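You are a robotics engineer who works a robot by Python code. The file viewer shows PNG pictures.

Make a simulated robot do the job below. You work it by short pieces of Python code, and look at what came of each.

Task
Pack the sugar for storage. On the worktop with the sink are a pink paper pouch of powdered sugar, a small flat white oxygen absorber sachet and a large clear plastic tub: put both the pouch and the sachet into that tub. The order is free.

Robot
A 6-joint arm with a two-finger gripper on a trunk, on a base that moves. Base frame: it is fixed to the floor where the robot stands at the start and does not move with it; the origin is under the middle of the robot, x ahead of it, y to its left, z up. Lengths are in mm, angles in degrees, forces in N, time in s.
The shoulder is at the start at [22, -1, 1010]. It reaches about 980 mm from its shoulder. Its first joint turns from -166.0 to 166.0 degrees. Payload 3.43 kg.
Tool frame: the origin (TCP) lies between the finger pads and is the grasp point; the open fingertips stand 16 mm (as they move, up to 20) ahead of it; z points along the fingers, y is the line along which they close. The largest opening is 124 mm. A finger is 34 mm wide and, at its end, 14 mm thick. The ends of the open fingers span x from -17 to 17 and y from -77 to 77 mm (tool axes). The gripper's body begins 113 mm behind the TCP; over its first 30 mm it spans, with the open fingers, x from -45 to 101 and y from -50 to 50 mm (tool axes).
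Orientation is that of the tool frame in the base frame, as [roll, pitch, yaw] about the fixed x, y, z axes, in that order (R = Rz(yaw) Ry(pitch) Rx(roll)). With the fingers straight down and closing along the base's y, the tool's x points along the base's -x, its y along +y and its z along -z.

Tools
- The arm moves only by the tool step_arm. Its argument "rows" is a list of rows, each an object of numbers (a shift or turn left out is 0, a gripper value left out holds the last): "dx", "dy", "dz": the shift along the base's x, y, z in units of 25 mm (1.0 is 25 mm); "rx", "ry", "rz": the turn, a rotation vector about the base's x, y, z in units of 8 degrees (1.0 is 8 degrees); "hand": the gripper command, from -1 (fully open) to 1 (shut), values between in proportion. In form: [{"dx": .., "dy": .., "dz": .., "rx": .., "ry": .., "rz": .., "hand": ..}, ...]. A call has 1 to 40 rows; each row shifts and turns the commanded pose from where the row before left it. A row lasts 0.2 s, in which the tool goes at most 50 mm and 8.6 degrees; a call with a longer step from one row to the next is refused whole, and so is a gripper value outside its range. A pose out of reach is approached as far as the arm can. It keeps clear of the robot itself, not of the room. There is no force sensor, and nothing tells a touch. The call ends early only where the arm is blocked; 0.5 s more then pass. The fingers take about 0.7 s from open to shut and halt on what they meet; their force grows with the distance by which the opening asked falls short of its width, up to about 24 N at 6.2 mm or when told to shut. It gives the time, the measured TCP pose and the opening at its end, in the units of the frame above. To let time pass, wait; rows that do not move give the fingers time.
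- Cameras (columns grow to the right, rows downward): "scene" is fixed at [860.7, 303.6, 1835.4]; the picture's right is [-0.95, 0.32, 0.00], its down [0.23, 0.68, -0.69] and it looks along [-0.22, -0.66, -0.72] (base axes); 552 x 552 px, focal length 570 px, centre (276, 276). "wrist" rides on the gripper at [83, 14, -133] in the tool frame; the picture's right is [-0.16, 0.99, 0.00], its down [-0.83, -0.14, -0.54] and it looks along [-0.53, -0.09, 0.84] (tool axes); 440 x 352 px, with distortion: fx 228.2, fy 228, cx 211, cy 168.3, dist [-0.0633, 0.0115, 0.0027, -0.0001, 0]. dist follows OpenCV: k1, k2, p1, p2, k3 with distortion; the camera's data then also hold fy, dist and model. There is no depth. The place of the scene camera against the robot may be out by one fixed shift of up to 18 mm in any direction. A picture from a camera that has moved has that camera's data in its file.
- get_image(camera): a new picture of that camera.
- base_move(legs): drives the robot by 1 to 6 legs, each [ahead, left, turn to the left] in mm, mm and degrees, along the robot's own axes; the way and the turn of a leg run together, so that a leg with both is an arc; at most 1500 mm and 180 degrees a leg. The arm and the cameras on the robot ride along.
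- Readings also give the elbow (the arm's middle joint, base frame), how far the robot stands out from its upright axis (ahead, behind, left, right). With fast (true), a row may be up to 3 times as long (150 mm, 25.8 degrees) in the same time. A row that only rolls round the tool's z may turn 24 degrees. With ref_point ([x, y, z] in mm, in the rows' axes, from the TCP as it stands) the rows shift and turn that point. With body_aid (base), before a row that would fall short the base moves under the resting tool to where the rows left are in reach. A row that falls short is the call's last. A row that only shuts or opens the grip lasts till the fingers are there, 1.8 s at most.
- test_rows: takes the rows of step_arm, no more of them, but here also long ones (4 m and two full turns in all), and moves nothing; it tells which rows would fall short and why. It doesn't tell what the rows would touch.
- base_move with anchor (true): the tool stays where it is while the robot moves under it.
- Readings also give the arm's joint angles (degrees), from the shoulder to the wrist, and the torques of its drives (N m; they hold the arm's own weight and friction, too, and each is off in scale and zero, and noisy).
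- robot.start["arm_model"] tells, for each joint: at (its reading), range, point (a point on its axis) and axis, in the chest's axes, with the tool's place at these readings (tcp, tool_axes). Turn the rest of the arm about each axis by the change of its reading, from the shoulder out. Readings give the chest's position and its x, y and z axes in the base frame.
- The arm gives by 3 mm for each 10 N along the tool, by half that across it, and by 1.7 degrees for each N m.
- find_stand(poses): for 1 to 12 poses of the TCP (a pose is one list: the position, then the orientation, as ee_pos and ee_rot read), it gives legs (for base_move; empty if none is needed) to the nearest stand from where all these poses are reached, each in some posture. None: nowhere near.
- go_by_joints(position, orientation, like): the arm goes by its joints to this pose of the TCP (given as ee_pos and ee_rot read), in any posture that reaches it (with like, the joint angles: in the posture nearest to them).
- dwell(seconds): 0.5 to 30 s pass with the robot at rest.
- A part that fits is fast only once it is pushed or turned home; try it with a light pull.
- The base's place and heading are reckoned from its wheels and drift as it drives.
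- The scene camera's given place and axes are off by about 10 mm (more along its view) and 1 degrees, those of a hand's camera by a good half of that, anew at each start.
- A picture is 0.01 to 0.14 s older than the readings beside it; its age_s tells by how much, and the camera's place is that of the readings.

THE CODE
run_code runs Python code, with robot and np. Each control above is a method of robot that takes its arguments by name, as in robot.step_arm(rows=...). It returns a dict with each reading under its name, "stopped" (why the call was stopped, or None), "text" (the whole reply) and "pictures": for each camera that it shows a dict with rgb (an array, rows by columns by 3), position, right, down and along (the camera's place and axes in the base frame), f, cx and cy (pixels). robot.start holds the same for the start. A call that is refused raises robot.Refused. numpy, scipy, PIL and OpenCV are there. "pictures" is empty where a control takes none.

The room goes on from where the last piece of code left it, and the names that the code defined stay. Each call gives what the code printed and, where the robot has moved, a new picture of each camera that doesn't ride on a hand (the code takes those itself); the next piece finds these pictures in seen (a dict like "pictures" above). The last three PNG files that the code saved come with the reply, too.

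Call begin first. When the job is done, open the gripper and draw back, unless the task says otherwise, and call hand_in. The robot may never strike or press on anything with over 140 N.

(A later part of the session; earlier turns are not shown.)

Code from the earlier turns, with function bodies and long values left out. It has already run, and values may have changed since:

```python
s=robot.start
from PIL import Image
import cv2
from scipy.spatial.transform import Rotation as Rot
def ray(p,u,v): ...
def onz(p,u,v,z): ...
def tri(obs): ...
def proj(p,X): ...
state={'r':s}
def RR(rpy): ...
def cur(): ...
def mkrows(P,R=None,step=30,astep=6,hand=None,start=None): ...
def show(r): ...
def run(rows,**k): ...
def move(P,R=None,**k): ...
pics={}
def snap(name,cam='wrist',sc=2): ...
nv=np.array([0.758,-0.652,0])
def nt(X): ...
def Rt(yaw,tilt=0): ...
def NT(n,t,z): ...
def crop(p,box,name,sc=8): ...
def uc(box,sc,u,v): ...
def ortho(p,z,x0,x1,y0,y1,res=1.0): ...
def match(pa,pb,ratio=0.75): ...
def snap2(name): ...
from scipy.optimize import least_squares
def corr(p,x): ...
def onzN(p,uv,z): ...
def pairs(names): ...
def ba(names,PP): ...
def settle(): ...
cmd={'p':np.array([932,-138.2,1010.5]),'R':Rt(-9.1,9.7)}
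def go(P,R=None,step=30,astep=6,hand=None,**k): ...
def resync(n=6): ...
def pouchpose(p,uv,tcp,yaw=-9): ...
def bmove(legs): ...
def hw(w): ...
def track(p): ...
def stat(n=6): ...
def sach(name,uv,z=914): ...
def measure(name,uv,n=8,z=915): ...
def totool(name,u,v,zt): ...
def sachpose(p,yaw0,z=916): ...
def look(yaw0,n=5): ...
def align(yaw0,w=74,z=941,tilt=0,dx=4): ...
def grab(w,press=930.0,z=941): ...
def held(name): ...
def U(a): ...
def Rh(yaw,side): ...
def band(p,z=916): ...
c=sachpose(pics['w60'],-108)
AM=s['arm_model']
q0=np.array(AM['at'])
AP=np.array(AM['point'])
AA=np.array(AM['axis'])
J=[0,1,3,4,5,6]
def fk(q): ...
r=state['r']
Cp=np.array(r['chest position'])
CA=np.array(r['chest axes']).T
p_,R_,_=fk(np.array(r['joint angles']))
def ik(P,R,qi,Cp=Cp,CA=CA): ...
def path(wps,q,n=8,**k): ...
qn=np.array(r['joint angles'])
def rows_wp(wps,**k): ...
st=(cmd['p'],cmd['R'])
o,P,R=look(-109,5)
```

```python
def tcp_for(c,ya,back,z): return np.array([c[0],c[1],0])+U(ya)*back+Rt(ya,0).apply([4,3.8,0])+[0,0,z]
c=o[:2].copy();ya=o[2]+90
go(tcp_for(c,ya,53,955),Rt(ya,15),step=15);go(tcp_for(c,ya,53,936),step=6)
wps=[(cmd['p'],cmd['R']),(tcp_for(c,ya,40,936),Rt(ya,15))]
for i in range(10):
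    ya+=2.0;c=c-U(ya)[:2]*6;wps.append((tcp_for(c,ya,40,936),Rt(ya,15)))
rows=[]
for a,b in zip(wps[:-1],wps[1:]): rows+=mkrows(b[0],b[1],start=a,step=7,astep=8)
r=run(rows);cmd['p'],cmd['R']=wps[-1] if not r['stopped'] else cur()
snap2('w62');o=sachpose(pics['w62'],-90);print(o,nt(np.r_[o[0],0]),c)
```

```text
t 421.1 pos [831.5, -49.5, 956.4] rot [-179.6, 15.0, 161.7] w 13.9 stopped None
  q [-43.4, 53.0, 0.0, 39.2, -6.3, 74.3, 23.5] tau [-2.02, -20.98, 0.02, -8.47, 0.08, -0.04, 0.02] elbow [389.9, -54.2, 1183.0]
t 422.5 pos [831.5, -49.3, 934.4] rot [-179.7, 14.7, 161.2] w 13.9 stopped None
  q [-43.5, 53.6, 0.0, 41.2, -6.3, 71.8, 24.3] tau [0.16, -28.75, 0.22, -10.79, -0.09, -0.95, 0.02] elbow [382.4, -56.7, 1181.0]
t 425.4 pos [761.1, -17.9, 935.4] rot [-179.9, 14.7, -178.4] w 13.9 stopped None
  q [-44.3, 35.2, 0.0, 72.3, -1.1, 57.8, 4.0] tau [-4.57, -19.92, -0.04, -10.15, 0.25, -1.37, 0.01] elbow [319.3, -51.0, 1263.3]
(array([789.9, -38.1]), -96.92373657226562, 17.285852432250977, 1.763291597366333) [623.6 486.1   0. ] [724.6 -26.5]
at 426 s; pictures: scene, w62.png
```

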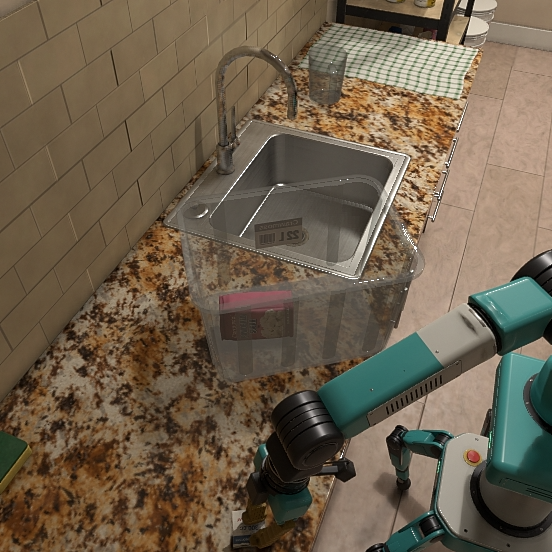

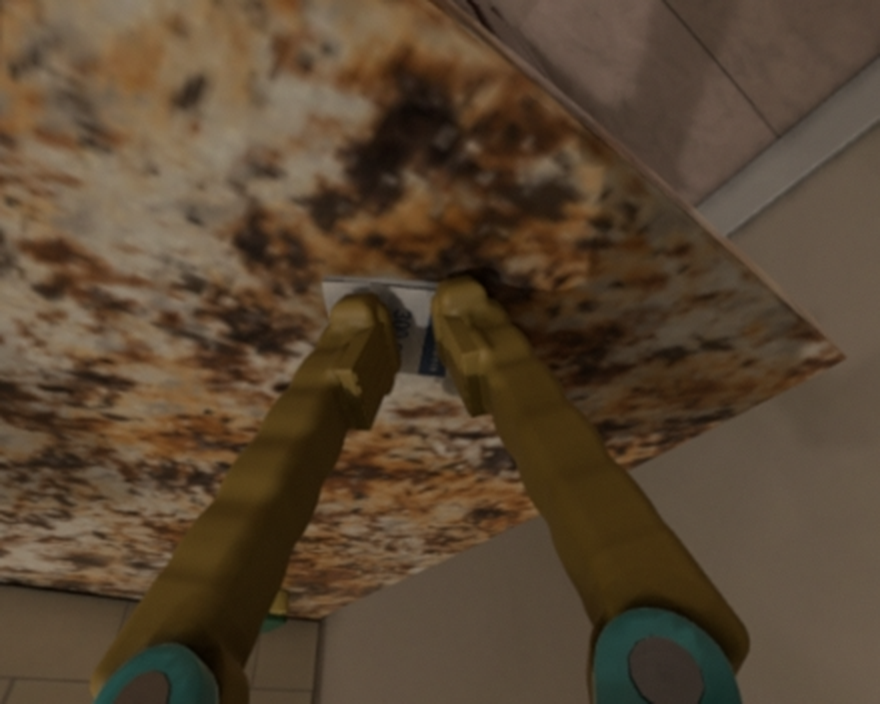

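```python
go(cmd['p']+[0,0,15],step=8)
c=np.array([783.8,-34.1]);ya=-18.3
P0=tcp_for(c,ya,62,950);go(P0,Rt(ya,15),step=15);go(P0*[1,1,0]+[0,0,936],step=6);stat(6)
for z in (934,932,930,928):
    r=go(P0*[1,1,0]+[0,0,z]);P,T=stat(8)
    if r['stopped'] or P[2]-z>1.5: break
snap2('w63')
```

```text
t 428.8 pos [757.4, -25.0, 949.9] rot [-179.8, 14.8, -178.1] w 13.9 stopped None
  q [-44.1, 34.0, 0.0, 71.8, -1.1, 59.4, 3.6] tau [3.42, -16.74, -0.02, -8.09, 0.1, -0.33, -0.01] elbow [315.2, -63.8, 1267.2]
t 432.5 pos [842.8, -47.7, 949.6] rot [-179.9, 14.9, 162.1] w 13.9 stopped None
  q [-43.0, 56.9, 0.0, 33.0, -5.8, 76.4, 23.0] tau [6.99, -18.18, 0.32, -6.79, -0.38, 0.11, 0.03] elbow [399.1, -55.7, 1162.7]
t 434.5 pos [842.5, -46.2, 935.8] rot [-180.0, 15.0, 161.4] w 13.9 stopped None
  q [-43.3, 55.9, 0.0, 36.9, -6.1, 73.4, 23.9] tau [-7.61, -20.18, 0.15, -3.47, 0.17, -0.11, 0.0] elbow [394.3, -51.7, 1168.0]
cmd [840.1 -48.7 936. ] mean [839.9 -47.3 936.7] sd [2.4 3.6 1.2] rot 15.2 tau [-21.6  -8.   -0.2] w 13.9
t 438.3 pos [836.9, -48.2, 935.4] rot [-180.0, 15.0, 162.0] w 13.9 stopped None
  q [-43.1, 55.9, 0.0, 37.4, -5.9, 73.0, 23.2] tau [0.84, -21.46, 0.27, -8.03, -0.06, -0.62, 0.06] elbow [393.9, -55.0, 1166.6]
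cmd [840.1 -48.7 934. ] mean [839.8 -47.7 933.2] sd [3.1 4.1 1.6] rot 15.0 tau [-20.   -7.2  -0.5] w 13.9
t 443.1 pos [842.1, -45.5, 935.3] rot [179.9, 15.3, 161.8] w 13.9 stopped None
  q [-43.3, 54.6, 0.0, 39.6, -6.0, 71.6, 23.6] tau [4.19, -17.41, -0.02, -5.56, -0.29, 0.24, 0.01] elbow [392.0, -52.5, 1175.3]
cmd [840.1 -48.7 932. ] mean [839.  -49.  932.7] sd [2.9 5.  0.8] rot 15.1 tau [-19.   -6.2  -0.4] w 13.9
t 447.8 pos [840.6, -45.8, 930.7] rot [-179.9, 14.9, 161.7] w 13.9 stopped None
  q [-43.3, 55.1, 0.0, 39.4, -6.1, 71.7, 23.7] tau [-6.56, -21.27, 0.15, -11.01, -0.05, -0.79, -0.03] elbow [392.2, -56.9, 1174.2]
cmd [840.1 -48.7 930. ] mean [840.3 -47.9 930.5] sd [4.  2.7 1. ] rot 15.0 tau [-18.1  -6.    0.2] w 12.8
t 453.0 pos [838.0, -53.5, 928.9] rot [-179.8, 15.2, 161.7] w 14.8 stopped None
  q [-43.0, 55.1, 0.0, 39.1, -6.1, 71.8, 23.6] tau [4.36, -13.24, 0.03, -4.54, -0.59, 0.17, -0.01] elbow [391.7, -56.8, 1173.4]
cmd [840.1 -48.7 928. ] mean [841.3 -46.2 931.4] sd [4.9 3.6 1.8] rot 15.2 tau [-20.6  -6.2  -0. ] w 14.2
at 458 s; pictures: scene, w63.png
```

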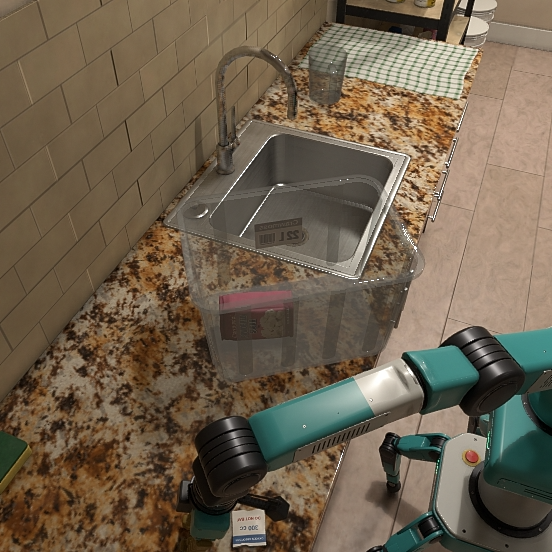

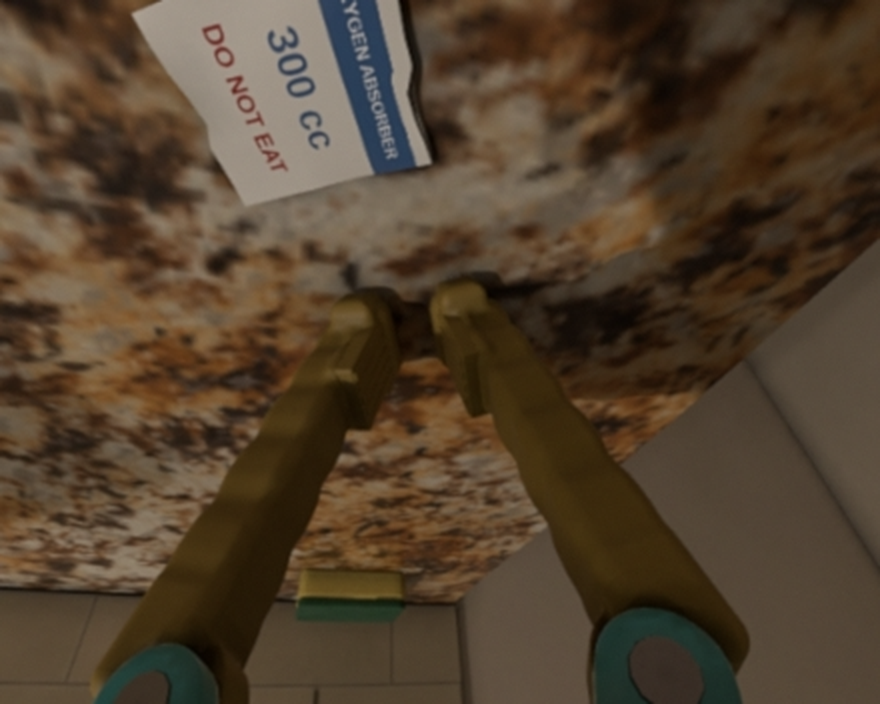

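```python
P,R=resync(3);cmd['p'],cmd['R']=P,R
go(cmd['p']+[0,0,20],step=10);go(NT(580,420,1060),Rt(-50,5))
bmove([[20,100,0]]);print(nt(np.r_[state['r']['robot x, y, heading'][:2],0]),nt(cmd['p']))
go([780,-32,985],Rt(-108,0),hand=hw(78))
yaw=align(-108,w=78,z=938)
snap2('w64')
```

```text
mean [848.3 -43.1 933.5] [179.8  15.1 161.9] cmd [840.1 -48.7 928. ] [180.   15.  161.7]
t 462.4 pos [851.7, -37.9, 954.8] rot [179.7, 15.5, 161.5] w 14.2 stopped None
  q [-43.8, 58.9, 0.0, 28.7, -5.8, 78.0, 23.7] tau [0.87, -15.71, -0.03, -5.07, -0.11, -0.14, -0.02] elbow [406.1, -47.7, 1151.1]
t 464.4 pos [711.7, -64.6, 1058.8] rot [-179.8, 5.2, 130.0] w 14.2 stopped None
  q [-41.7, 32.6, 0.0, 56.5, -4.2, 87.9, 52.9] tau [-3.82, -22.02, 0.28, -10.0, 0.03, -0.16, 0.01] elbow [317.0, -65.2, 1272.5]
t 468.8 pos [786.7, -6.8, 1057.6] rot [179.8, 5.2, 129.6] w 14.2 stopped None
  q [-42.0, 33.1, 0.0, 55.4, -4.1, 88.1, 53.2] tau [2.45, -18.89, 0.22, -6.39, -0.16, 0.23, -0.03] elbow [385.3, -7.2, 1273.4]
[159.1, -4.3, -39.2]
mean [ 785.2   -4.8 1061.9] [179.7   5.2 129.4] cmd [ 713.7  -59.8 1060. ] [180.   5. 130.]
[117.3 101.    0. ] [ 598.4  508.3 1061.9]
t 474.8 pos [775.7, -37.0, 985.9] rot [179.7, -0.1, 71.8] w 77.5 stopped None
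  q [-37.6, 34.7, 0.0, 64.2, 0.0, 80.9, 106.5] tau [2.99, -6.17, 0.04, -4.03, -0.15, -0.31, 0.08] elbow [392.1, -24.9, 1267.1]
sachet [ 769.4  -32.3 -104.3   50.6   11.2] moved [ -7.1   1.5 -43.2]
sachet [ 775.6  -32.8 -103.9   35.3   11.3] moved [ 6.   1.1 -2.6]
at 482 s; pictures: scene, w64.png
```

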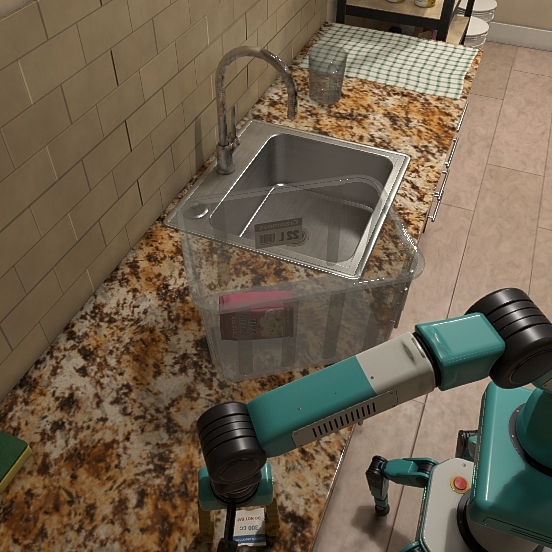

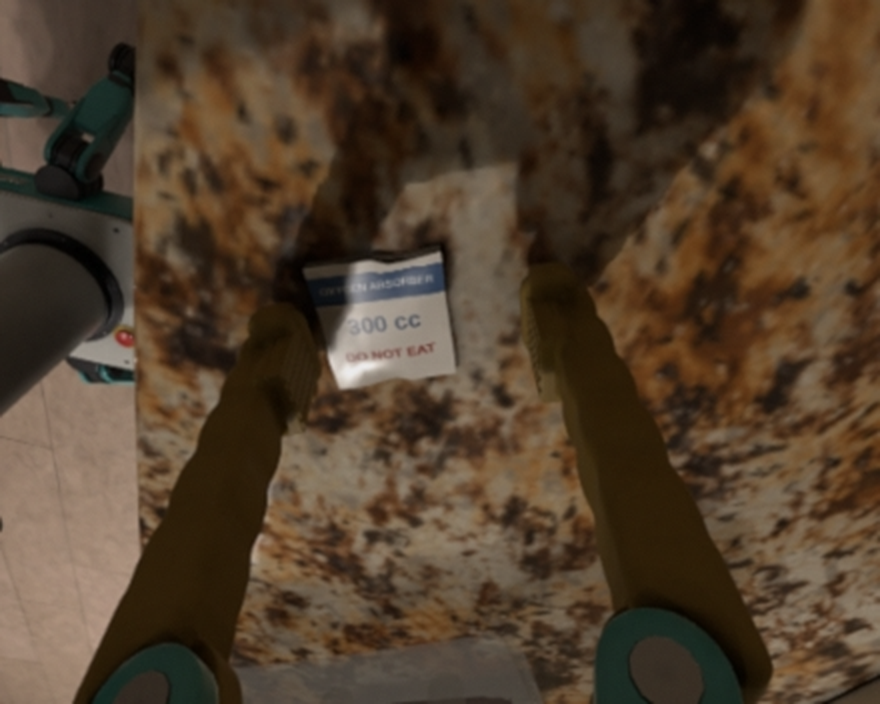

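```python
m=measure('w64',[(303,269),(441,252),(456,372),(339,389)],n=6,z=913.5)
Rv=Rt(m[4],0);T=np.array([m[0],m[1],0])+Rv.apply([4,3.8,0]);T[2]=936
cmd['p'],cmd['R']=m[5:8].copy(),Rt(-103.9,0)
go(T,Rv,step=6);stat(4)
for z in (931,929,927.5,926):
    r=go(T*[1,1,0]+[0,0,z],step=3);P,Tq=stat(5)
    if r['stopped'] or P[2]-z>1.2: break
snap2('w65')
```

```text
[[ 762.7  -33.1   56.2   52.1 -105.3  779.1  -33.2  939.9    9.5]
 [ 762.6  -30.7   57.9   52.4 -104.4  780.6  -25.3  936.6    9. ]
 [ 763.3  -32.4   56.9   52.1 -104.4  779.5  -30.5  936.9    9.8]
 [ 764.3  -28.8   53.3   50.3 -104.6  775.5  -37.1  937.4    9.1]
 [ 764.1  -32.7   58.9   53.1 -104.7  783.2  -24.7  938.3    9.4]
 [ 763.1  -29.9   55.3   51.3 -104.4  778.8  -30.8  938.9    9.5]]
[ 763.4  -31.3   56.4   51.9 -104.6  779.4  -30.3  938.     9.4]
t 487.7 pos [767.7, -28.8, 936.8] rot [-180.0, 0.3, 75.3] w 77.5 stopped None
  q [-38.1, 33.1, 0.0, 74.1, -0.3, 72.9, 103.9] tau [-6.73, -18.28, -0.03, -8.88, 0.2, -0.41, 0.04] elbow [393.4, -19.7, 1273.2]
cmd [768.  -28.4 936. ] mean [765.6 -27.4 937. ] sd [2.8 4.7 0.8] rot 0.2 tau [-23.1 -10.   -0.1] w 77.5
t 491.1 pos [767.4, -28.1, 931.6] rot [179.9, 0.2, 75.5] w 77.5 stopped None
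  q [-37.9, 33.4, 0.0, 74.1, -0.1, 72.4, 103.3] tau [-1.27, -13.35, 0.09, -3.85, 0.03, 0.12, -0.01] elbow [389.3, -20.6, 1270.3]
cmd [768.  -28.4 931. ] mean [767.9 -30.3 930.8] sd [7.2 4.8 1.5] rot -0.0 tau [-17.5  -6.3   0.3] w 77.5
t 494.4 pos [762.4, -25.0, 930.7] rot [-179.8, 0.1, 75.5] w 77.5 stopped None
  q [-38.2, 34.1, 0.0, 73.5, 0.0, 72.6, 103.6] tau [1.41, -19.27, 0.1, -6.81, -0.04, -0.1, 0.0] elbow [389.2, -18.4, 1270.1]
cmd [768.  -28.4 929. ] mean [766.2 -28.4 930.7] sd [4.2 5.5 1.1] rot 0.0 tau [-16.7  -7.3  -0.3] w 77.4
at 497 s; pictures: scene, w65.png
```

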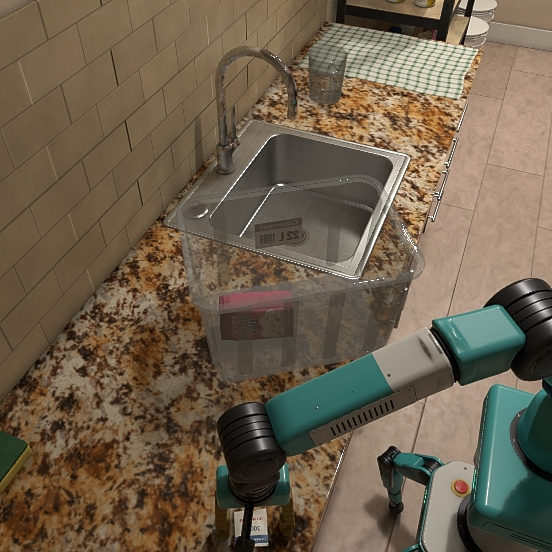

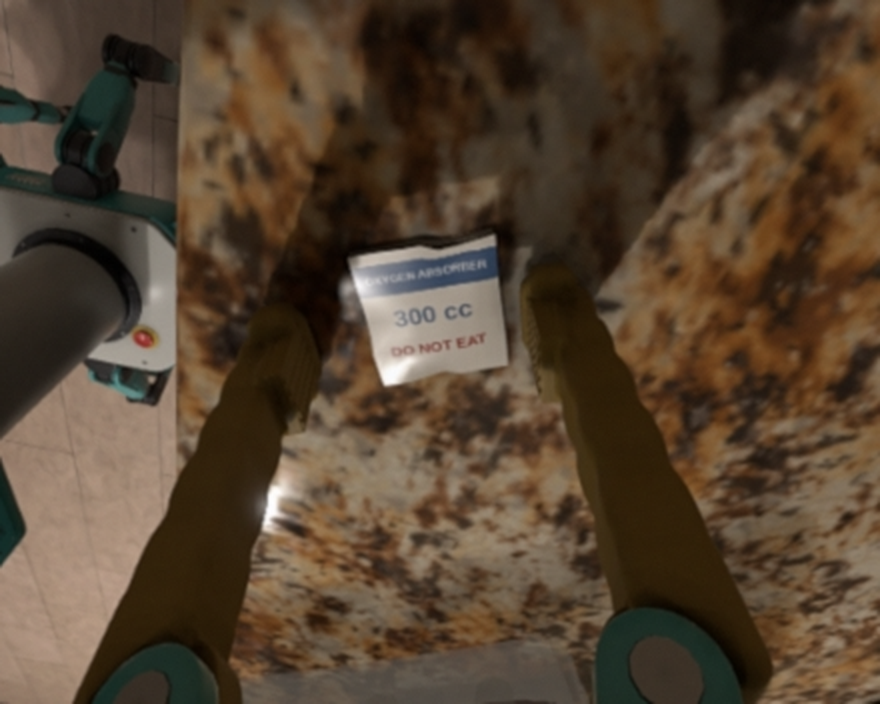

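```python
r=run([{'dz':-2/25,'hand':hw(60)},{'dz':-2/25},{'dz':-0.001,'hand':hw(47.5)},{'dz':0.001},{'dz':0.001},{'dz':6/25},{'dz':6/25}])
snap('w66')
```

```text
t 499.5 pos [764.5, -26.9, 930.5] rot [-179.9, 0.3, 75.8] w 47.6 stopped stopped in row 5: the arm was blocked; the commanded pose is now the measured one
  q [-38.5, 34.7, 0.0, 72.5, -0.3, 72.9, 103.9] tau [2.13, -18.13, 0.14, -8.46, -0.06, -0.88, 0.05] elbow [387.4, -22.8, 1267.2]
at 500 s; pictures: scene, w66.png
```

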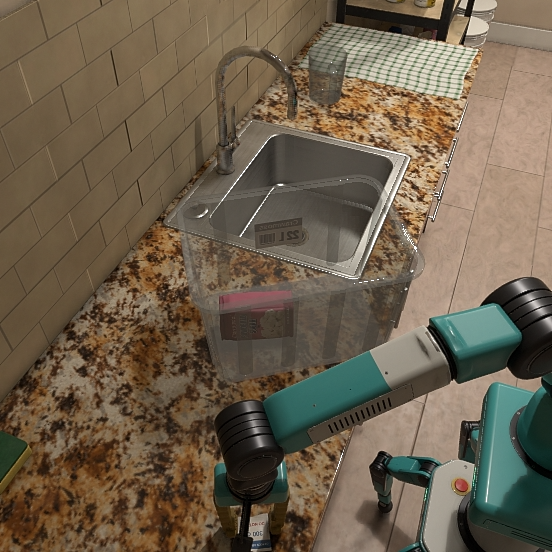

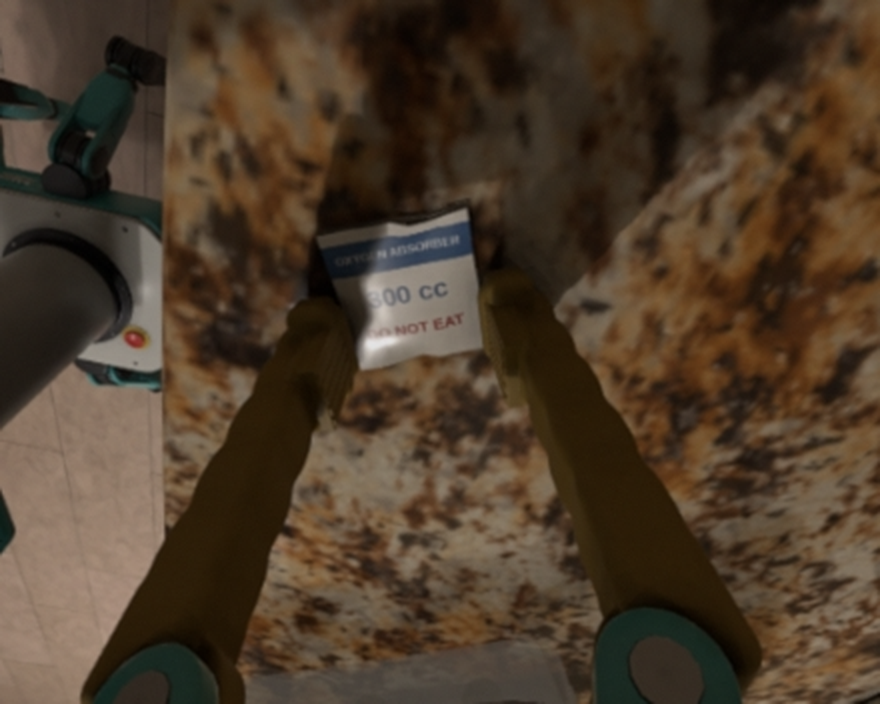

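```python
r=run([{'dz':5/25},{'dz':10/25},{'dz':10/25}]);snap2('w67')
```

```text
t 502.9 pos [764.4, -23.6, 959.5] rot [179.4, 0.2, 75.9] w 47.6 stopped None
  q [-38.5, 34.6, 0.0, 68.0, -0.4, 77.0, 103.5] tau [-3.37, -11.64, 0.27, -6.63, 0.2, -0.64, 0.0] elbow [384.6, -15.5, 1266.3]
at 503 s; pictures: scene, w67.png
```

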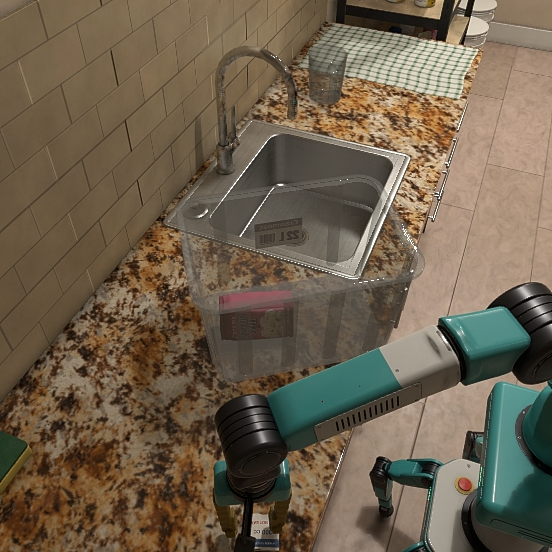

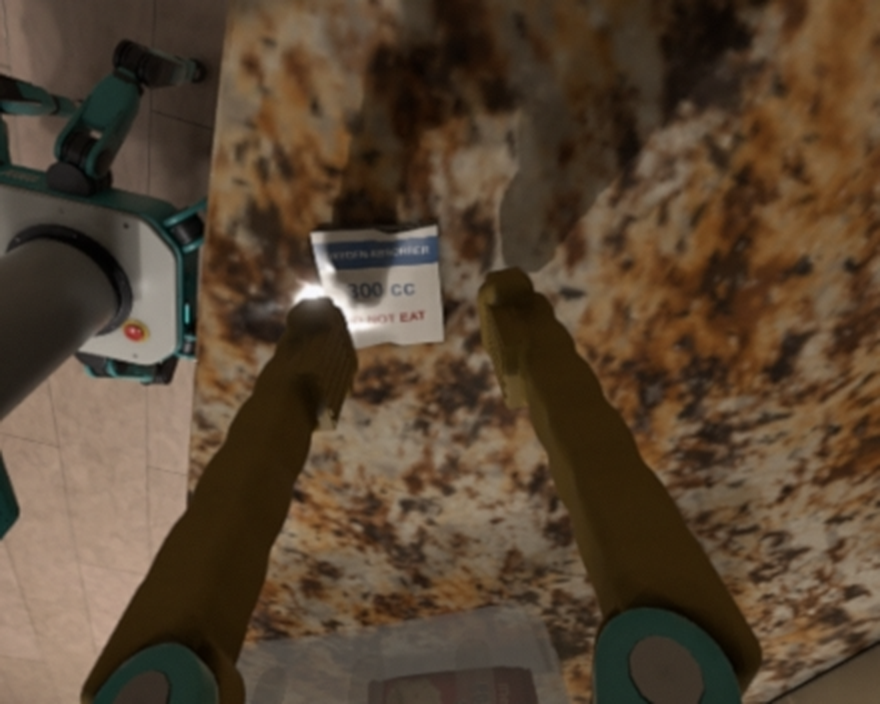

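```python
c=sach('w67',[(311,232),(437,225),(443,341),(338,347)],z=913);S=c.mean(0)
E=onzN(pics['w67'],np.array([(228,5),(210,190),(190,470)])/2-.25,910.5);print([nt(e) for e in E])
P,R=resync(4);cmd['p'],cmd['R']=P,R
ya=-22.0
go(cmd['p']+[0,0,15],step=10)
go(tcp_for(S,ya,52,950),Rt(ya,0),step=15,astep=8,hand=hw(16));snap2('w68')
```

```text
[749.4 -19.9 913. ] [581.  473.5 913. ] 57.10864748226442 -108.14540078762403 51.020762427727945 -109.58341406997101
[array([503.3, 560.4, 910.5]), array([503.2, 495.1, 910.5]), array([502.4, 322.5, 910.5])]
mean [769.7 -23.4 959.6] [179.6   0.1  75.8] cmd [768.  -28.4 929. ] [180.    0.   75.4]
t 507.2 pos [774.3, -22.6, 972.6] rot [179.7, 0.1, 75.7] w 47.6 stopped None
  q [-38.3, 35.1, 0.0, 65.3, -0.1, 79.3, 103.5] tau [1.62, -32.69, -0.05, -12.69, 0.04, 0.18, 0.03] elbow [385.6, -17.1, 1265.1]
t 510.1 pos [787.3, -39.8, 950.6] rot [-179.9, -0.2, 158.5] w 15.9 stopped None
  q [-37.1, 41.0, 0.0, 59.4, 0.0, 80.0, 19.5] tau [-1.34, -19.0, -0.12, -9.3, 0.06, -0.93, 0.07] elbow [410.2, -24.6, 1240.7]
at 511 s; pictures: scene, w68.png
```

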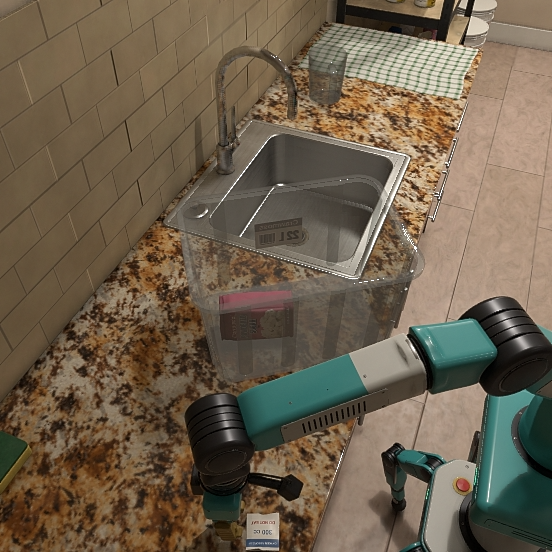

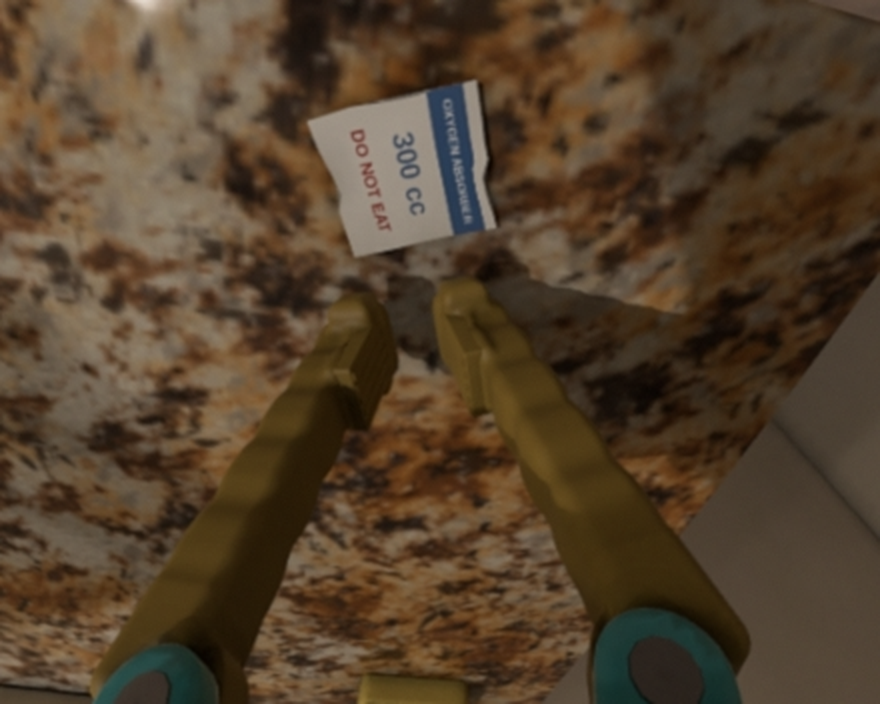

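```python
sift=cv2.SIFT_create(contrastThreshold=0.015)
BX=(620,880,-170,90);RES=0.4
def feats(p,z,mask=None):
    im=ortho(p,z,*BX,RES);g=cv2.createCLAHE(2.0,(8,8)).apply(cv2.cvtColor(im,cv2.COLOR_RGB2GRAY))
    k,d=sift.detectAndCompute(g,None);pt=np.array([q.pt for q in k])
    return np.c_[BX[0]+pt[:,0]*RES,BX[3]-RES-pt[:,1]*RES],d,im
def rigid(A,dA,Bp,dB,thr=0.8):
    ms=[m for m,n in cv2.BFMatcher().knnMatch(dA,dB,k=2) if m.distance<0.8*n.distance]
    a=A[[m.queryIdx for m in ms]];b=Bp[[m.trainIdx for m in ms]]
    M,inl=cv2.estimateAffinePartial2D(a,b,method=cv2.RANSAC,ransacReprojThreshold=thr,maxIters=5000)
    return M,int(inl.sum())
ZC,ZS=910.5,913
cT=onzN(pics['w68'],np.array([(308,123),(477,81),(496,227),(355,256)])/2-.25,ZS)[:,:2]
A,dA,_=feats(pics['w68'],ZS);ins=np.array([cv2.pointPolygonTest(cT.astype(np.float32),tuple(map(float,a)),True)>-1 for a in A]);TA,TD=A[ins],dA[ins];print(len(TA))
Gp,Gd,_=feats(pics['w67'],ZC);keep=(Gp@nv[:2]>510)&(np.linalg.norm(Gp-S[:2],axis=1)>45);Gp,Gd=Gp[keep],Gd[keep]
E0=E[:,:2].mean(0);ed=E[0,:2]-E[2,:2];ed/=np.linalg.norm(ed);en=np.array([ed[1],-ed[0]]);print('edge normal',np.degrees(np.arctan2(en[1],en[0])))
def where(name,save=True):
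    p=pics[name];A,dA,im=feats(p,ZS);M,n1=rigid(TA,TD,A,dA);c=cT@M[:,:2].T+M[:,2]
    A2,dA2,_=feats(p,ZC);Mg,n2=rigid(A2,dA2,Gp,Gd,1.2);cg=c@Mg[:,:2].T+Mg[:,2]
    dist=(cg-E0)@en;e=(c[3]-c[0]+c[2]-c[1])/2;yaw=np.degrees(np.arctan2(e[1],e[0]))
    print('inl',n1,n2,'scale %.3f %.3f'%(np.hypot(*M[:,0]),np.hypot(*Mg[:,0])),'centre',c.mean(0),'push yaw %.1f'%yaw,'corners from edge',dist,'CENTRE FROM EDGE %.1f'%dist.mean())
    Mi=cv2.invertAffineTransform(Mg);El=np.array([E0+ed*k for k in np.linspace(-120,120,25)])@Mi[:,:2].T+Mi[:,2]
    if save:
        I=np.array(Image.fromarray(p['rgb']).resize((880,704),Image.LANCZOS))
        for q in proj(p,np.c_[c,np.full(4,ZS)]): cv2.circle(I,tuple(int(x) for x in q*2+.5),3,(0,255,0),1)
        for q in proj(p,np.c_[El,np.full(25,ZC)]): 
            if np.all(np.abs(q)<2000): cv2.circle(I,tuple(int(x) for x in q*2+.5),1,(0,255,255),-1)
        Image.fromarray(I).save(name+'.png')
    return c.mean(0),yaw,dist.mean()
c,yw,d=where('w68',False)
def push(c,ya,L,dyaw=0,z=930.3,back0=52,back=41,step=6):
    global cmd
    go(tcp_for(c,ya,back0,942),Rt(ya,0),step=10)
    wps=[(cmd['p'],cmd['R']),(tcp_for(c,ya,back0,z),Rt(ya,0)),(tcp_for(c,ya,back,z),Rt(ya,0))]
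    n=int(max(1,np.ceil(L/step)));c=np.array(c,float)
    for i in range(n):
        ya+=dyaw/n;c=c-U(ya)[:2]*L/n;wps.append((tcp_for(c,ya,back,z),Rt(ya,0)))
    wps+=[(tcp_for(c,ya,back+8,z+2),Rt(ya,0)),(tcp_for(c,ya,back+16,946),Rt(ya,0))]
    rows=[]
    for a,b in zip(wps[:-1],wps[1:]): rows+=mkrows(b[0],b[1],start=a,step=8.5,astep=8)
    r=run(rows)
    if r['stopped']:
        u_=U(ya);run([{'dx':u_[0]*8/25,'dy':u_[1]*8/25,'dz':4/25},{'dx':u_[0]*8/25,'dy':u_[1]*8/25,'dz':11/25}]);cmd['p'],cmd['R']=resync(4)
    else: cmd['p'],cmd['R']=wps[-1]
    return c
print('aim',push(c,yw,38,dyaw=14));snap2('w69');c,yw,d=where('w69')
```

```text
137
edge normal -40.92208553181263
inl 137 193 scale 1.000 0.997 centre [757.4 -18.7] push yaw -18.6 corners from edge [ 65.4  43.2  91.3 112.3] CENTRE FROM EDGE 78.1
t 511.6 pos [802.1, -33.4, 940.8] rot [179.9, -0.2, 161.6] w 15.9 stopped None
  q [-37.3, 43.5, 0.0, 56.3, 0.0, 80.3, 16.7] tau [-0.5, -24.03, 0.22, -9.43, 0.07, -0.3, 0.07] elbow [421.4, -21.3, 1226.6]
t 515.4 pos [775.2, -3.7, 947.5] rot [-179.9, 0.1, 175.7] w 15.9 stopped None
  q [-39.7, 36.7, 0.0, 66.9, 0.1, 76.4, 5.0] tau [7.36, -24.27, -0.12, -9.53, -0.19, 0.03, 0.03] elbow [393.7, -7.2, 1259.8]
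aim [720.2 -11.8]
inl 61 199 scale 1.004 0.989 centre [718.6 -19.3] push yaw -3.5 corners from edge [45.6 10.2 51.8 85.4] CENTRE FROM EDGE 48.3
at 516 s; pictures: scene, w69.png
```

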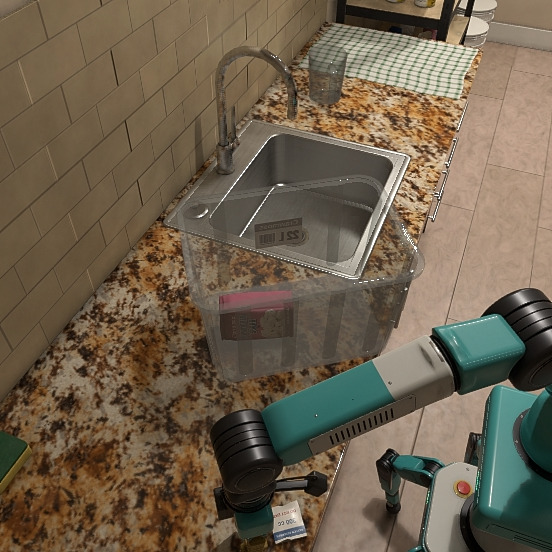

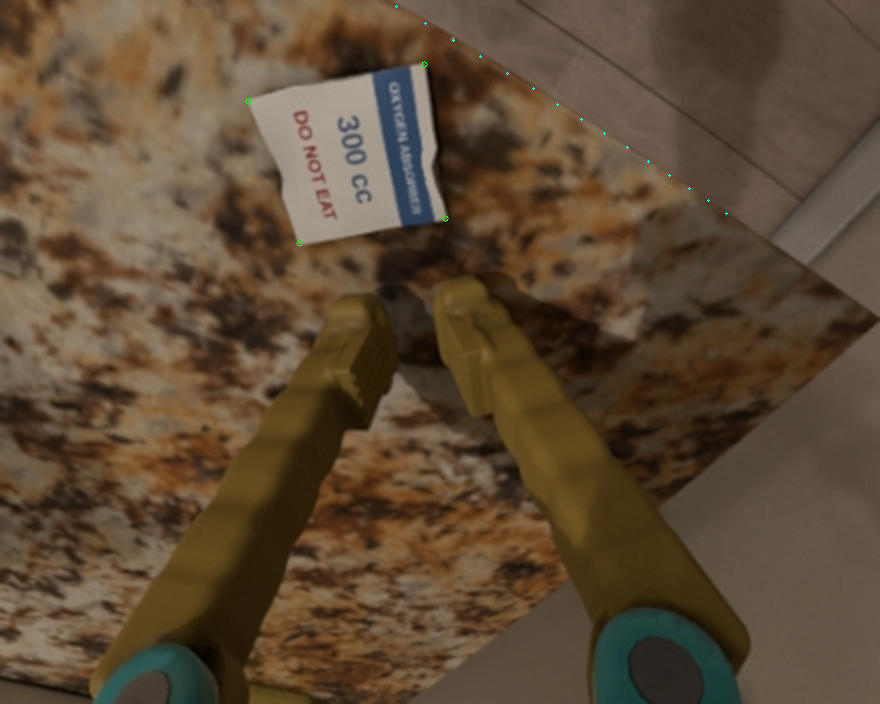

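```python
def where_avg(name,n=3):
    o=[]
    for i in range(n):
        snap2(name);c,yw,d=where(name,i==n-1);o.append([*c,yw,d])
    o=np.mean(o,0);return o[:2],o[2],o[3]
c,yw,d=where_avg('w70')
print('aim',push(c,yw,24));c,yw,d=where_avg('w70')
```

```text
inl 62 206 scale 0.997 0.998 centre [718.6 -20. ] push yaw -3.9 corners from edge [45.5 10.1 51.9 85.5] CENTRE FROM EDGE 48.3
inl 54 204 scale 1.014 0.984 centre [717.4 -19.7] push yaw -4.0 corners from edge [45.6 10.1 51.9 85.7] CENTRE FROM EDGE 48.3
inl 59 168 scale 0.999 0.995 centre [716.2 -21.2] push yaw -4.0 corners from edge [45.5 10.2 52.  85.5] CENTRE FROM EDGE 48.3
t 518.8 pos [763.3, -15.6, 941.6] rot [179.8, -0.1, 176.2] w 15.9 stopped None
  q [-38.6, 34.7, 0.0, 70.5, 0.2, 74.9, 3.4] tau [-1.38, -22.72, 0.13, -8.06, 0.09, 0.4, 0.01] elbow [386.0, -12.4, 1267.5]
t 521.7 pos [748.2, -10.8, 948.1] rot [-179.9, 0.2, 176.3] w 15.9 stopped None
  q [-39.2, 31.6, 0.0, 74.7, -0.1, 73.5, 3.9] tau [0.47, -24.43, 0.21, -9.79, 0.09, 0.37, 0.03] elbow [370.2, -11.7, 1277.1]
aim [693.5 -18.6]
inl 52 184 scale 1.010 0.991 centre [680.4 -20.1] push yaw -9.6 corners from edge [ 14.  -16.7  28.1  57.1] CENTRE FROM EDGE 20.6
inl 61 199 scale 0.982 1.014 centre [685.9 -13.6] push yaw -9.4 corners from edge [ 14.1 -16.7  27.8  57. ] CENTRE FROM EDGE 20.6
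inl 66 215 scale 1.018 0.978 centre [687.  -15.8] push yaw -9.7 corners from edge [ 13.9 -16.7  27.7  56.8] CENTRE FROM EDGE 20.4
at 523 s; pictures: scene, w70.png
```

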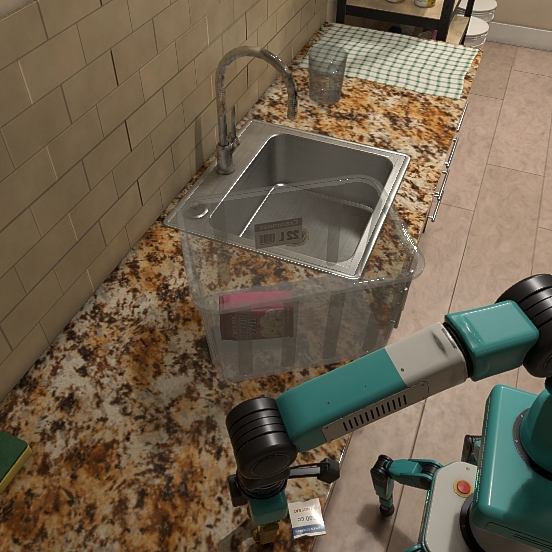

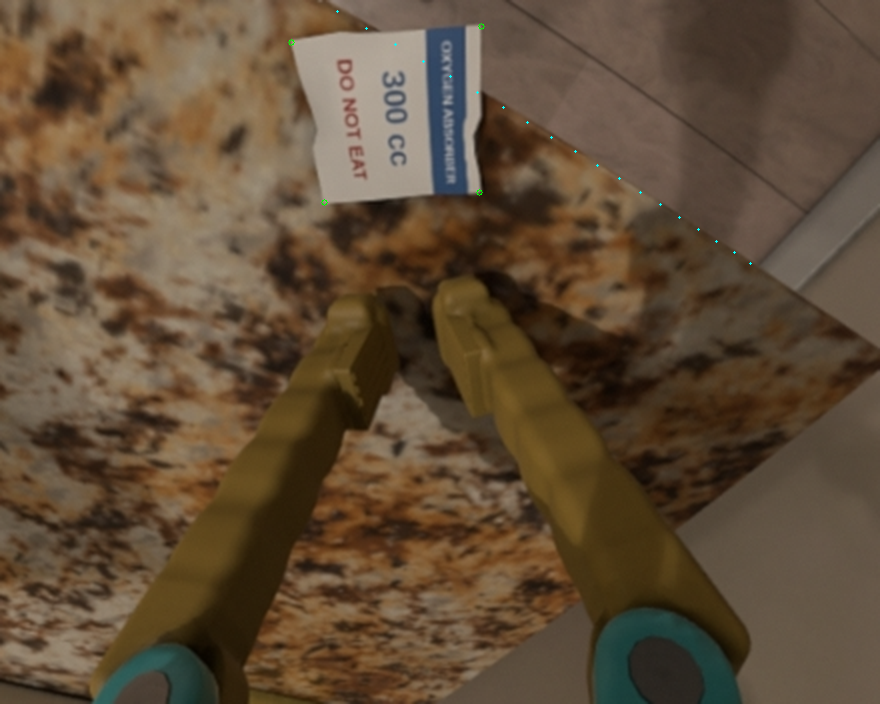

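```python
c,yw,d=where_avg('w71',5)
for k in range(3):
    print('aim',push(c,yw,0.5,back0=56));c,yw,d=where_avg('w71',4)
    if d<18: break
```

```text
inl 62 208 scale 1.001 0.996 centre [686.1 -16.1] push yaw -9.6 corners from edge [ 14.  -16.7  27.9  57. ] CENTRE FROM EDGE 20.6
inl 58 224 scale 1.000 0.993 centre [687.8 -14.6] push yaw -9.7 corners from edge [ 14.  -16.6  27.8  56.8] CENTRE FROM EDGE 20.5
inl 54 201 scale 1.004 0.994 centre [686.5 -16. ] push yaw -9.6 corners from edge [ 14.  -16.5  28.1  57.1] CENTRE FROM EDGE 20.7
inl 60 198 scale 1.001 0.997 centre [687.8 -17.1] push yaw -9.5 corners from edge [ 14.  -16.7  27.9  57. ] CENTRE FROM EDGE 20.6
inl 55 211 scale 0.994 1.004 centre [685.3 -14.8] push yaw -9.4 corners from edge [ 14.1 -16.7  27.9  57.1] CENTRE FROM EDGE 20.6
t 526.5 pos [739.2, -19.1, 942.9] rot [-179.9, 0.2, 171.0] w 15.9 stopped None
  q [-38.8, 29.9, 0.0, 77.8, -0.2, 72.0, 8.8] tau [0.59, -8.71, 0.13, -2.63, 0.14, 0.6, 0.07] elbow [362.7, -11.6, 1282.8]
t 528.8 pos [738.2, -18.4, 949.4] rot [180.0, -0.1, 170.9] w 15.9 stopped None
  q [-38.4, 29.9, 0.0, 77.4, 0.0, 72.9, 8.6] tau [-2.8, -18.47, -0.02, -7.05, 0.05, 0.28, 0.07] elbow [360.7, -15.4, 1285.7]
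aim [686.2 -15.6]
inl 61 224 scale 0.990 1.013 centre [681.6 -15.6] push yaw -9.4 corners from edge [ 14.  -16.7  28.1  57.3] CENTRE FROM EDGE 20.7
inl 62 212 scale 0.997 0.999 centre [684.8 -18.1] push yaw -9.5 corners from edge [ 14.1 -16.6  27.9  57. ] CENTRE FROM EDGE 20.6
inl 64 170 scale 1.001 0.996 centre [686.8 -17. ] push yaw -9.5 corners from edge [ 14.1 -16.6  28.   57. ] CENTRE FROM EDGE 20.6
inl 60 190 scale 1.001 0.994 centre [687.5 -15.9] push yaw -9.5 corners from edge [ 14.1 -16.4  28.1  57. ] CENTRE FROM EDGE 20.7
t 531.6 pos [730.6, -22.4, 943.9] rot [-179.8, -0.1, 170.3] w 15.9 stopped None
  q [-38.2, 30.3, 0.0, 77.4, -0.1, 72.5, 8.5] tau [-3.31, -15.32, 0.1, -7.37, 0.26, -0.19, -0.01] elbow [357.9, -16.0, 1287.4]
t 534.9 pos [737.6, -23.2, 945.2] rot [179.9, 0.0, 171.0] w 15.9 stopped None
  q [-38.8, 30.4, 0.0, 76.4, 0.0, 73.1, 9.0] tau [-3.78, -18.07, 0.1, -5.53, 0.05, 1.19, 0.05] elbow [355.7, -21.2, 1280.7]
aim [684.7 -16.6]
inl 56 204 scale 1.009 0.987 centre [680.2 -15.4] push yaw -10.2 corners from edge [  7.3 -22.7  22.1  50.6] CENTRE FROM EDGE 14.3
inl 64 190 scale 0.993 0.999 centre [682.4 -13. ] push yaw -10.1 corners from edge [  7.3 -22.6  22.   50.3] CENTRE FROM EDGE 14.2
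inl 52 185 scale 1.013 0.984 centre [679.8 -16.4] push yaw -10.3 corners from edge [  7.3 -22.7  22.2  50.6] CENTRE FROM EDGE 14.3
inl 57 170 scale 1.012 0.985 centre [678.2 -18.3] push yaw -10.5 corners from edge [  7.1 -22.8  22.2  50.5] CENTRE FROM EDGE 14.3
at 537 s; pictures: scene, w71.png
```

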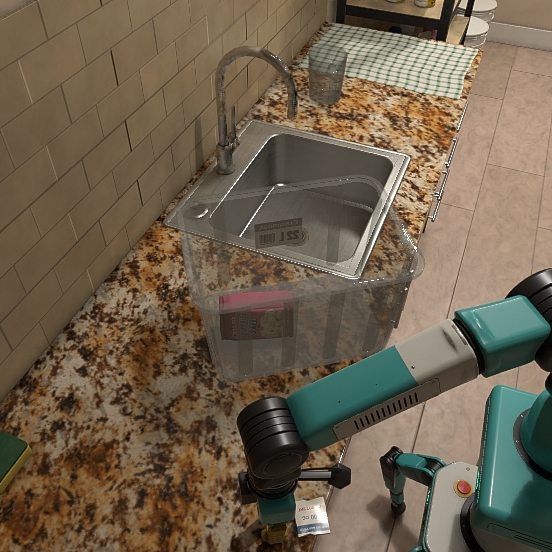

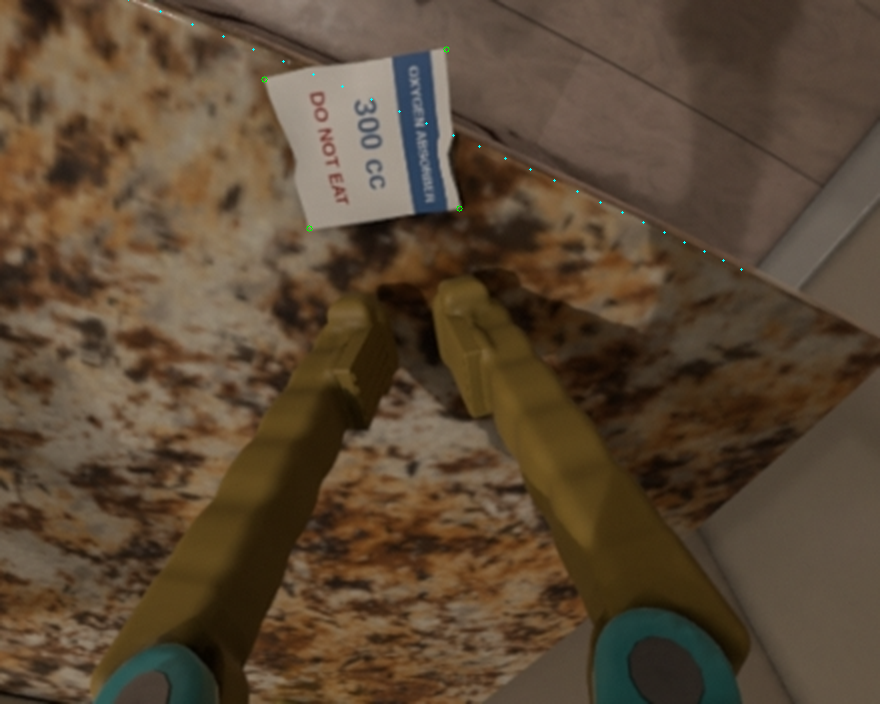

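```python
go(cmd['p']+[0,0,30],step=10);go(NT(560,500,1060),Rt(-41.6,0))
bmove([[-25,-90,0]]);print(nt(np.r_[state['r']['robot x, y, heading'][:2],0]),nt(cmd['p']))
go(NT(540,440,990),Rt(-41.6,0),hand=hw(60))
def corners(name):
    p=pics[name];A,dA,im=feats(p,ZS);M,n1=rigid(TA,TD,A,dA);return cT@M[:,:2].T+M[:,2],n1,np.hypot(*M[:,0])
cs=[]
for i in range(8):
    snap2('w72');cc,n1,sc_=corners('w72');cs.append(cc);print(n1,round(sc_,3),cc[1])
cs=np.mean(cs,0);print(cs,[nt(np.r_[x,0]) for x in cs]);where('w72')
```

```text
t 539.9 pos [738.8, -16.7, 975.0] rot [180.0, 0.0, 170.8] w 15.9 stopped None
  q [-38.4, 28.2, 0.0, 75.3, 0.0, 76.3, 8.4] tau [1.63, -18.31, 0.23, -5.33, 0.07, 0.97, 0.04] elbow [354.1, -11.4, 1291.4]
t 542.0 pos [749.8, 21.1, 1060.1] rot [179.9, -0.1, 138.1] w 15.9 stopped None
  q [-42.6, 31.4, 0.0, 58.1, 0.1, 90.6, 45.1] tau [0.65, -20.75, 0.34, -11.18, -0.11, -0.71, 0.02] elbow [365.8, -1.9, 1280.5]
t 546.2 pos [672.0, -43.4, 1061.6] rot [179.8, -0.1, 138.1] w 15.9 stopped None
  q [-41.7, 31.0, 0.0, 58.5, 0.2, 90.3, 43.9] tau [-2.06, -12.02, 0.38, -5.03, 0.11, -0.07, 0.01] elbow [296.1, -60.0, 1281.3]
[68.8, -52.8, -39.6]
mean [ 672.4  -44.2 1061.6] [179.8   0.1 138.3] cmd [ 750.7   13.9 1060. ] [180.    0.  138.4]
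[85.8  4.7  0. ] [ 538.4  404.9 1061.6]
t 551.1 pos [692.4, -17.1, 990.6] rot [-179.9, -0.3, 138.8] w 59.8 stopped None
  q [-44.5, 38.7, 0.0, 57.2, 0.1, 84.5, 46.7] tau [3.91, -18.53, 0.0, -10.4, -0.23, -1.64, 0.06] elbow [311.5, -51.7, 1248.5]
20 0.994 [656.   15.4]
22 0.998 [655.4  15.5]
21 0.996 [657.1  12.5]
15 0.983 [654.3  16.8]
20 0.999 [657.   14.2]
19 0.996 [652.9  15.1]
19 1.001 [654.7  17.1]
20 0.991 [655.9  15.6]
[[644.5 -42.7]
 [655.4  15.3]
 [705.7   4.7]
 [695.  -50.7]] [array([516.4, 387.8,   0. ]), array([486.8, 438.9,   0. ]), array([531.9, 463.7,   0. ]), array([559.8, 414.7,   0. ])]
inl 20 156 scale 0.991 1.002 centre [675.4 -18. ] push yaw -10.7 corners from edge [  7.4 -22.1  22.8  50.8] CENTRE FROM EDGE 14.7
at 555 s; pictures: scene, w72.png
```

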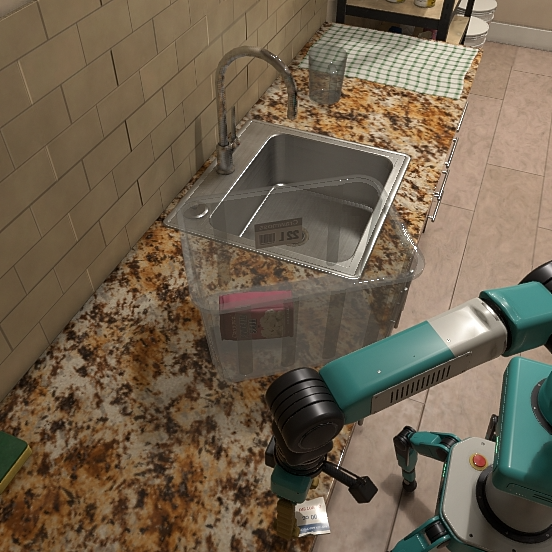

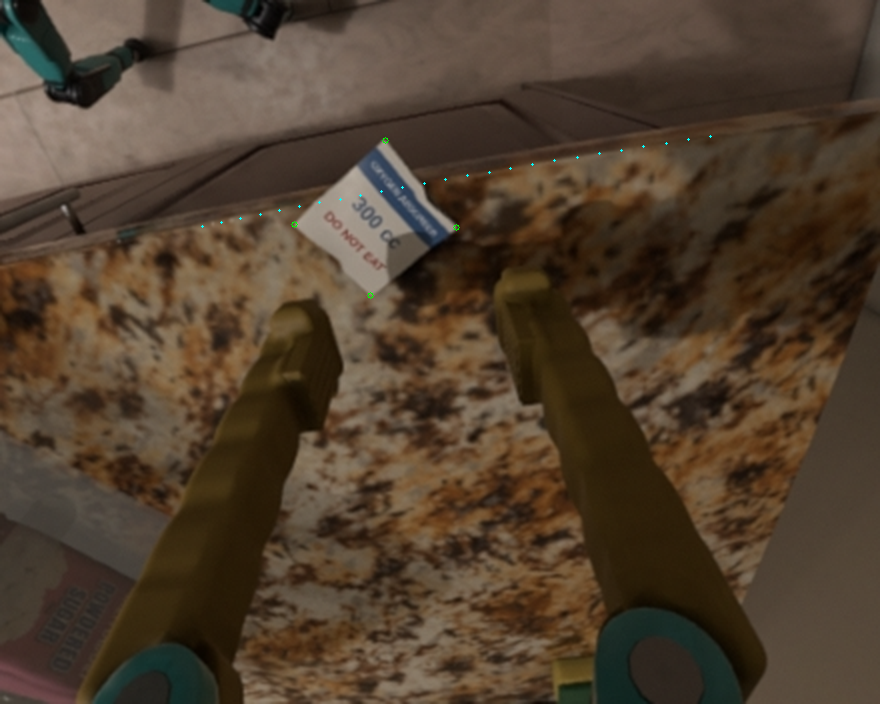

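```python
RH=Rh(-41.3,-1)
wps=[(cmd['p'],cmd['R']),(NT(540,450,1090),Rt(-41.6,0)),(NT(520,450,1090),RH),(NT(435,436,1020),RH),(NT(435,436,914),RH),(NT(485,436,914),RH)]
print(robot.test_rows(rows=rows_wp(wps))['text'])
t_=robot.test_rows(rows=rows_wp(wps))['text']
if t_.startswith('every'):
    for P_,R_ in wps[1:-1]:
        r=go(P_,R_,step=25,hand=hw(44))
        if r['stopped']: break
    stat(5);snap2('w73');p=snap('s73','scene');crop(p,(270,450,440,552),'c1',6)
```

```text
every row is in reach
t 556.6 pos [705.3, -5.7, 1091.7] rot [179.7, 0.1, 138.6] w 43.9 stopped None
  q [-44.6, 43.4, 0.0, 33.7, 0.2, 102.6, 46.4] tau [0.62, -16.96, -0.09, -5.55, -0.11, -0.15, 0.03] elbow [343.0, -39.5, 1228.3]
t 561.9 pos [686.8, 1.0, 1088.7] rot [-89.9, 0.2, -130.8] w 43.9 stopped None
  q [-70.0, 21.6, 0.0, 109.4, -102.5, 75.9, 42.7] tau [1.48, -23.3, 0.27, -11.65, -1.11, 2.43, 0.02] elbow [219.9, 12.0, 1311.1]
t 563.4 pos [613.7, 47.7, 1021.2] rot [-90.1, 0.2, -131.6] w 43.9 stopped None
  q [-80.2, 24.6, 0.0, 118.1, -96.4, 85.0, 53.3] tau [2.38, -11.81, 0.03, -5.77, -0.62, 1.1, 0.01] elbow [219.2, 47.4, 1299.1]
t 565.4 pos [614.5, 47.6, 913.1] rot [-90.1, 0.1, -131.6] w 43.9 stopped None
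  q [-79.9, 40.4, 0.0, 114.3, -97.5, 86.3, 65.2] tau [6.35, -28.0, 0.12, -8.29, -0.83, 3.36, 0.09] elbow [271.3, 96.7, 1240.1]
cmd [614.2  46.9 914. ] mean [613.2  45.6 915.5] sd [1.8 4.2 1. ] rot 0.3 tau [-12.3  -3.6   1. ] w 43.9
at 568 s; pictures: scene, w73.png, s73.png, c1.png
```

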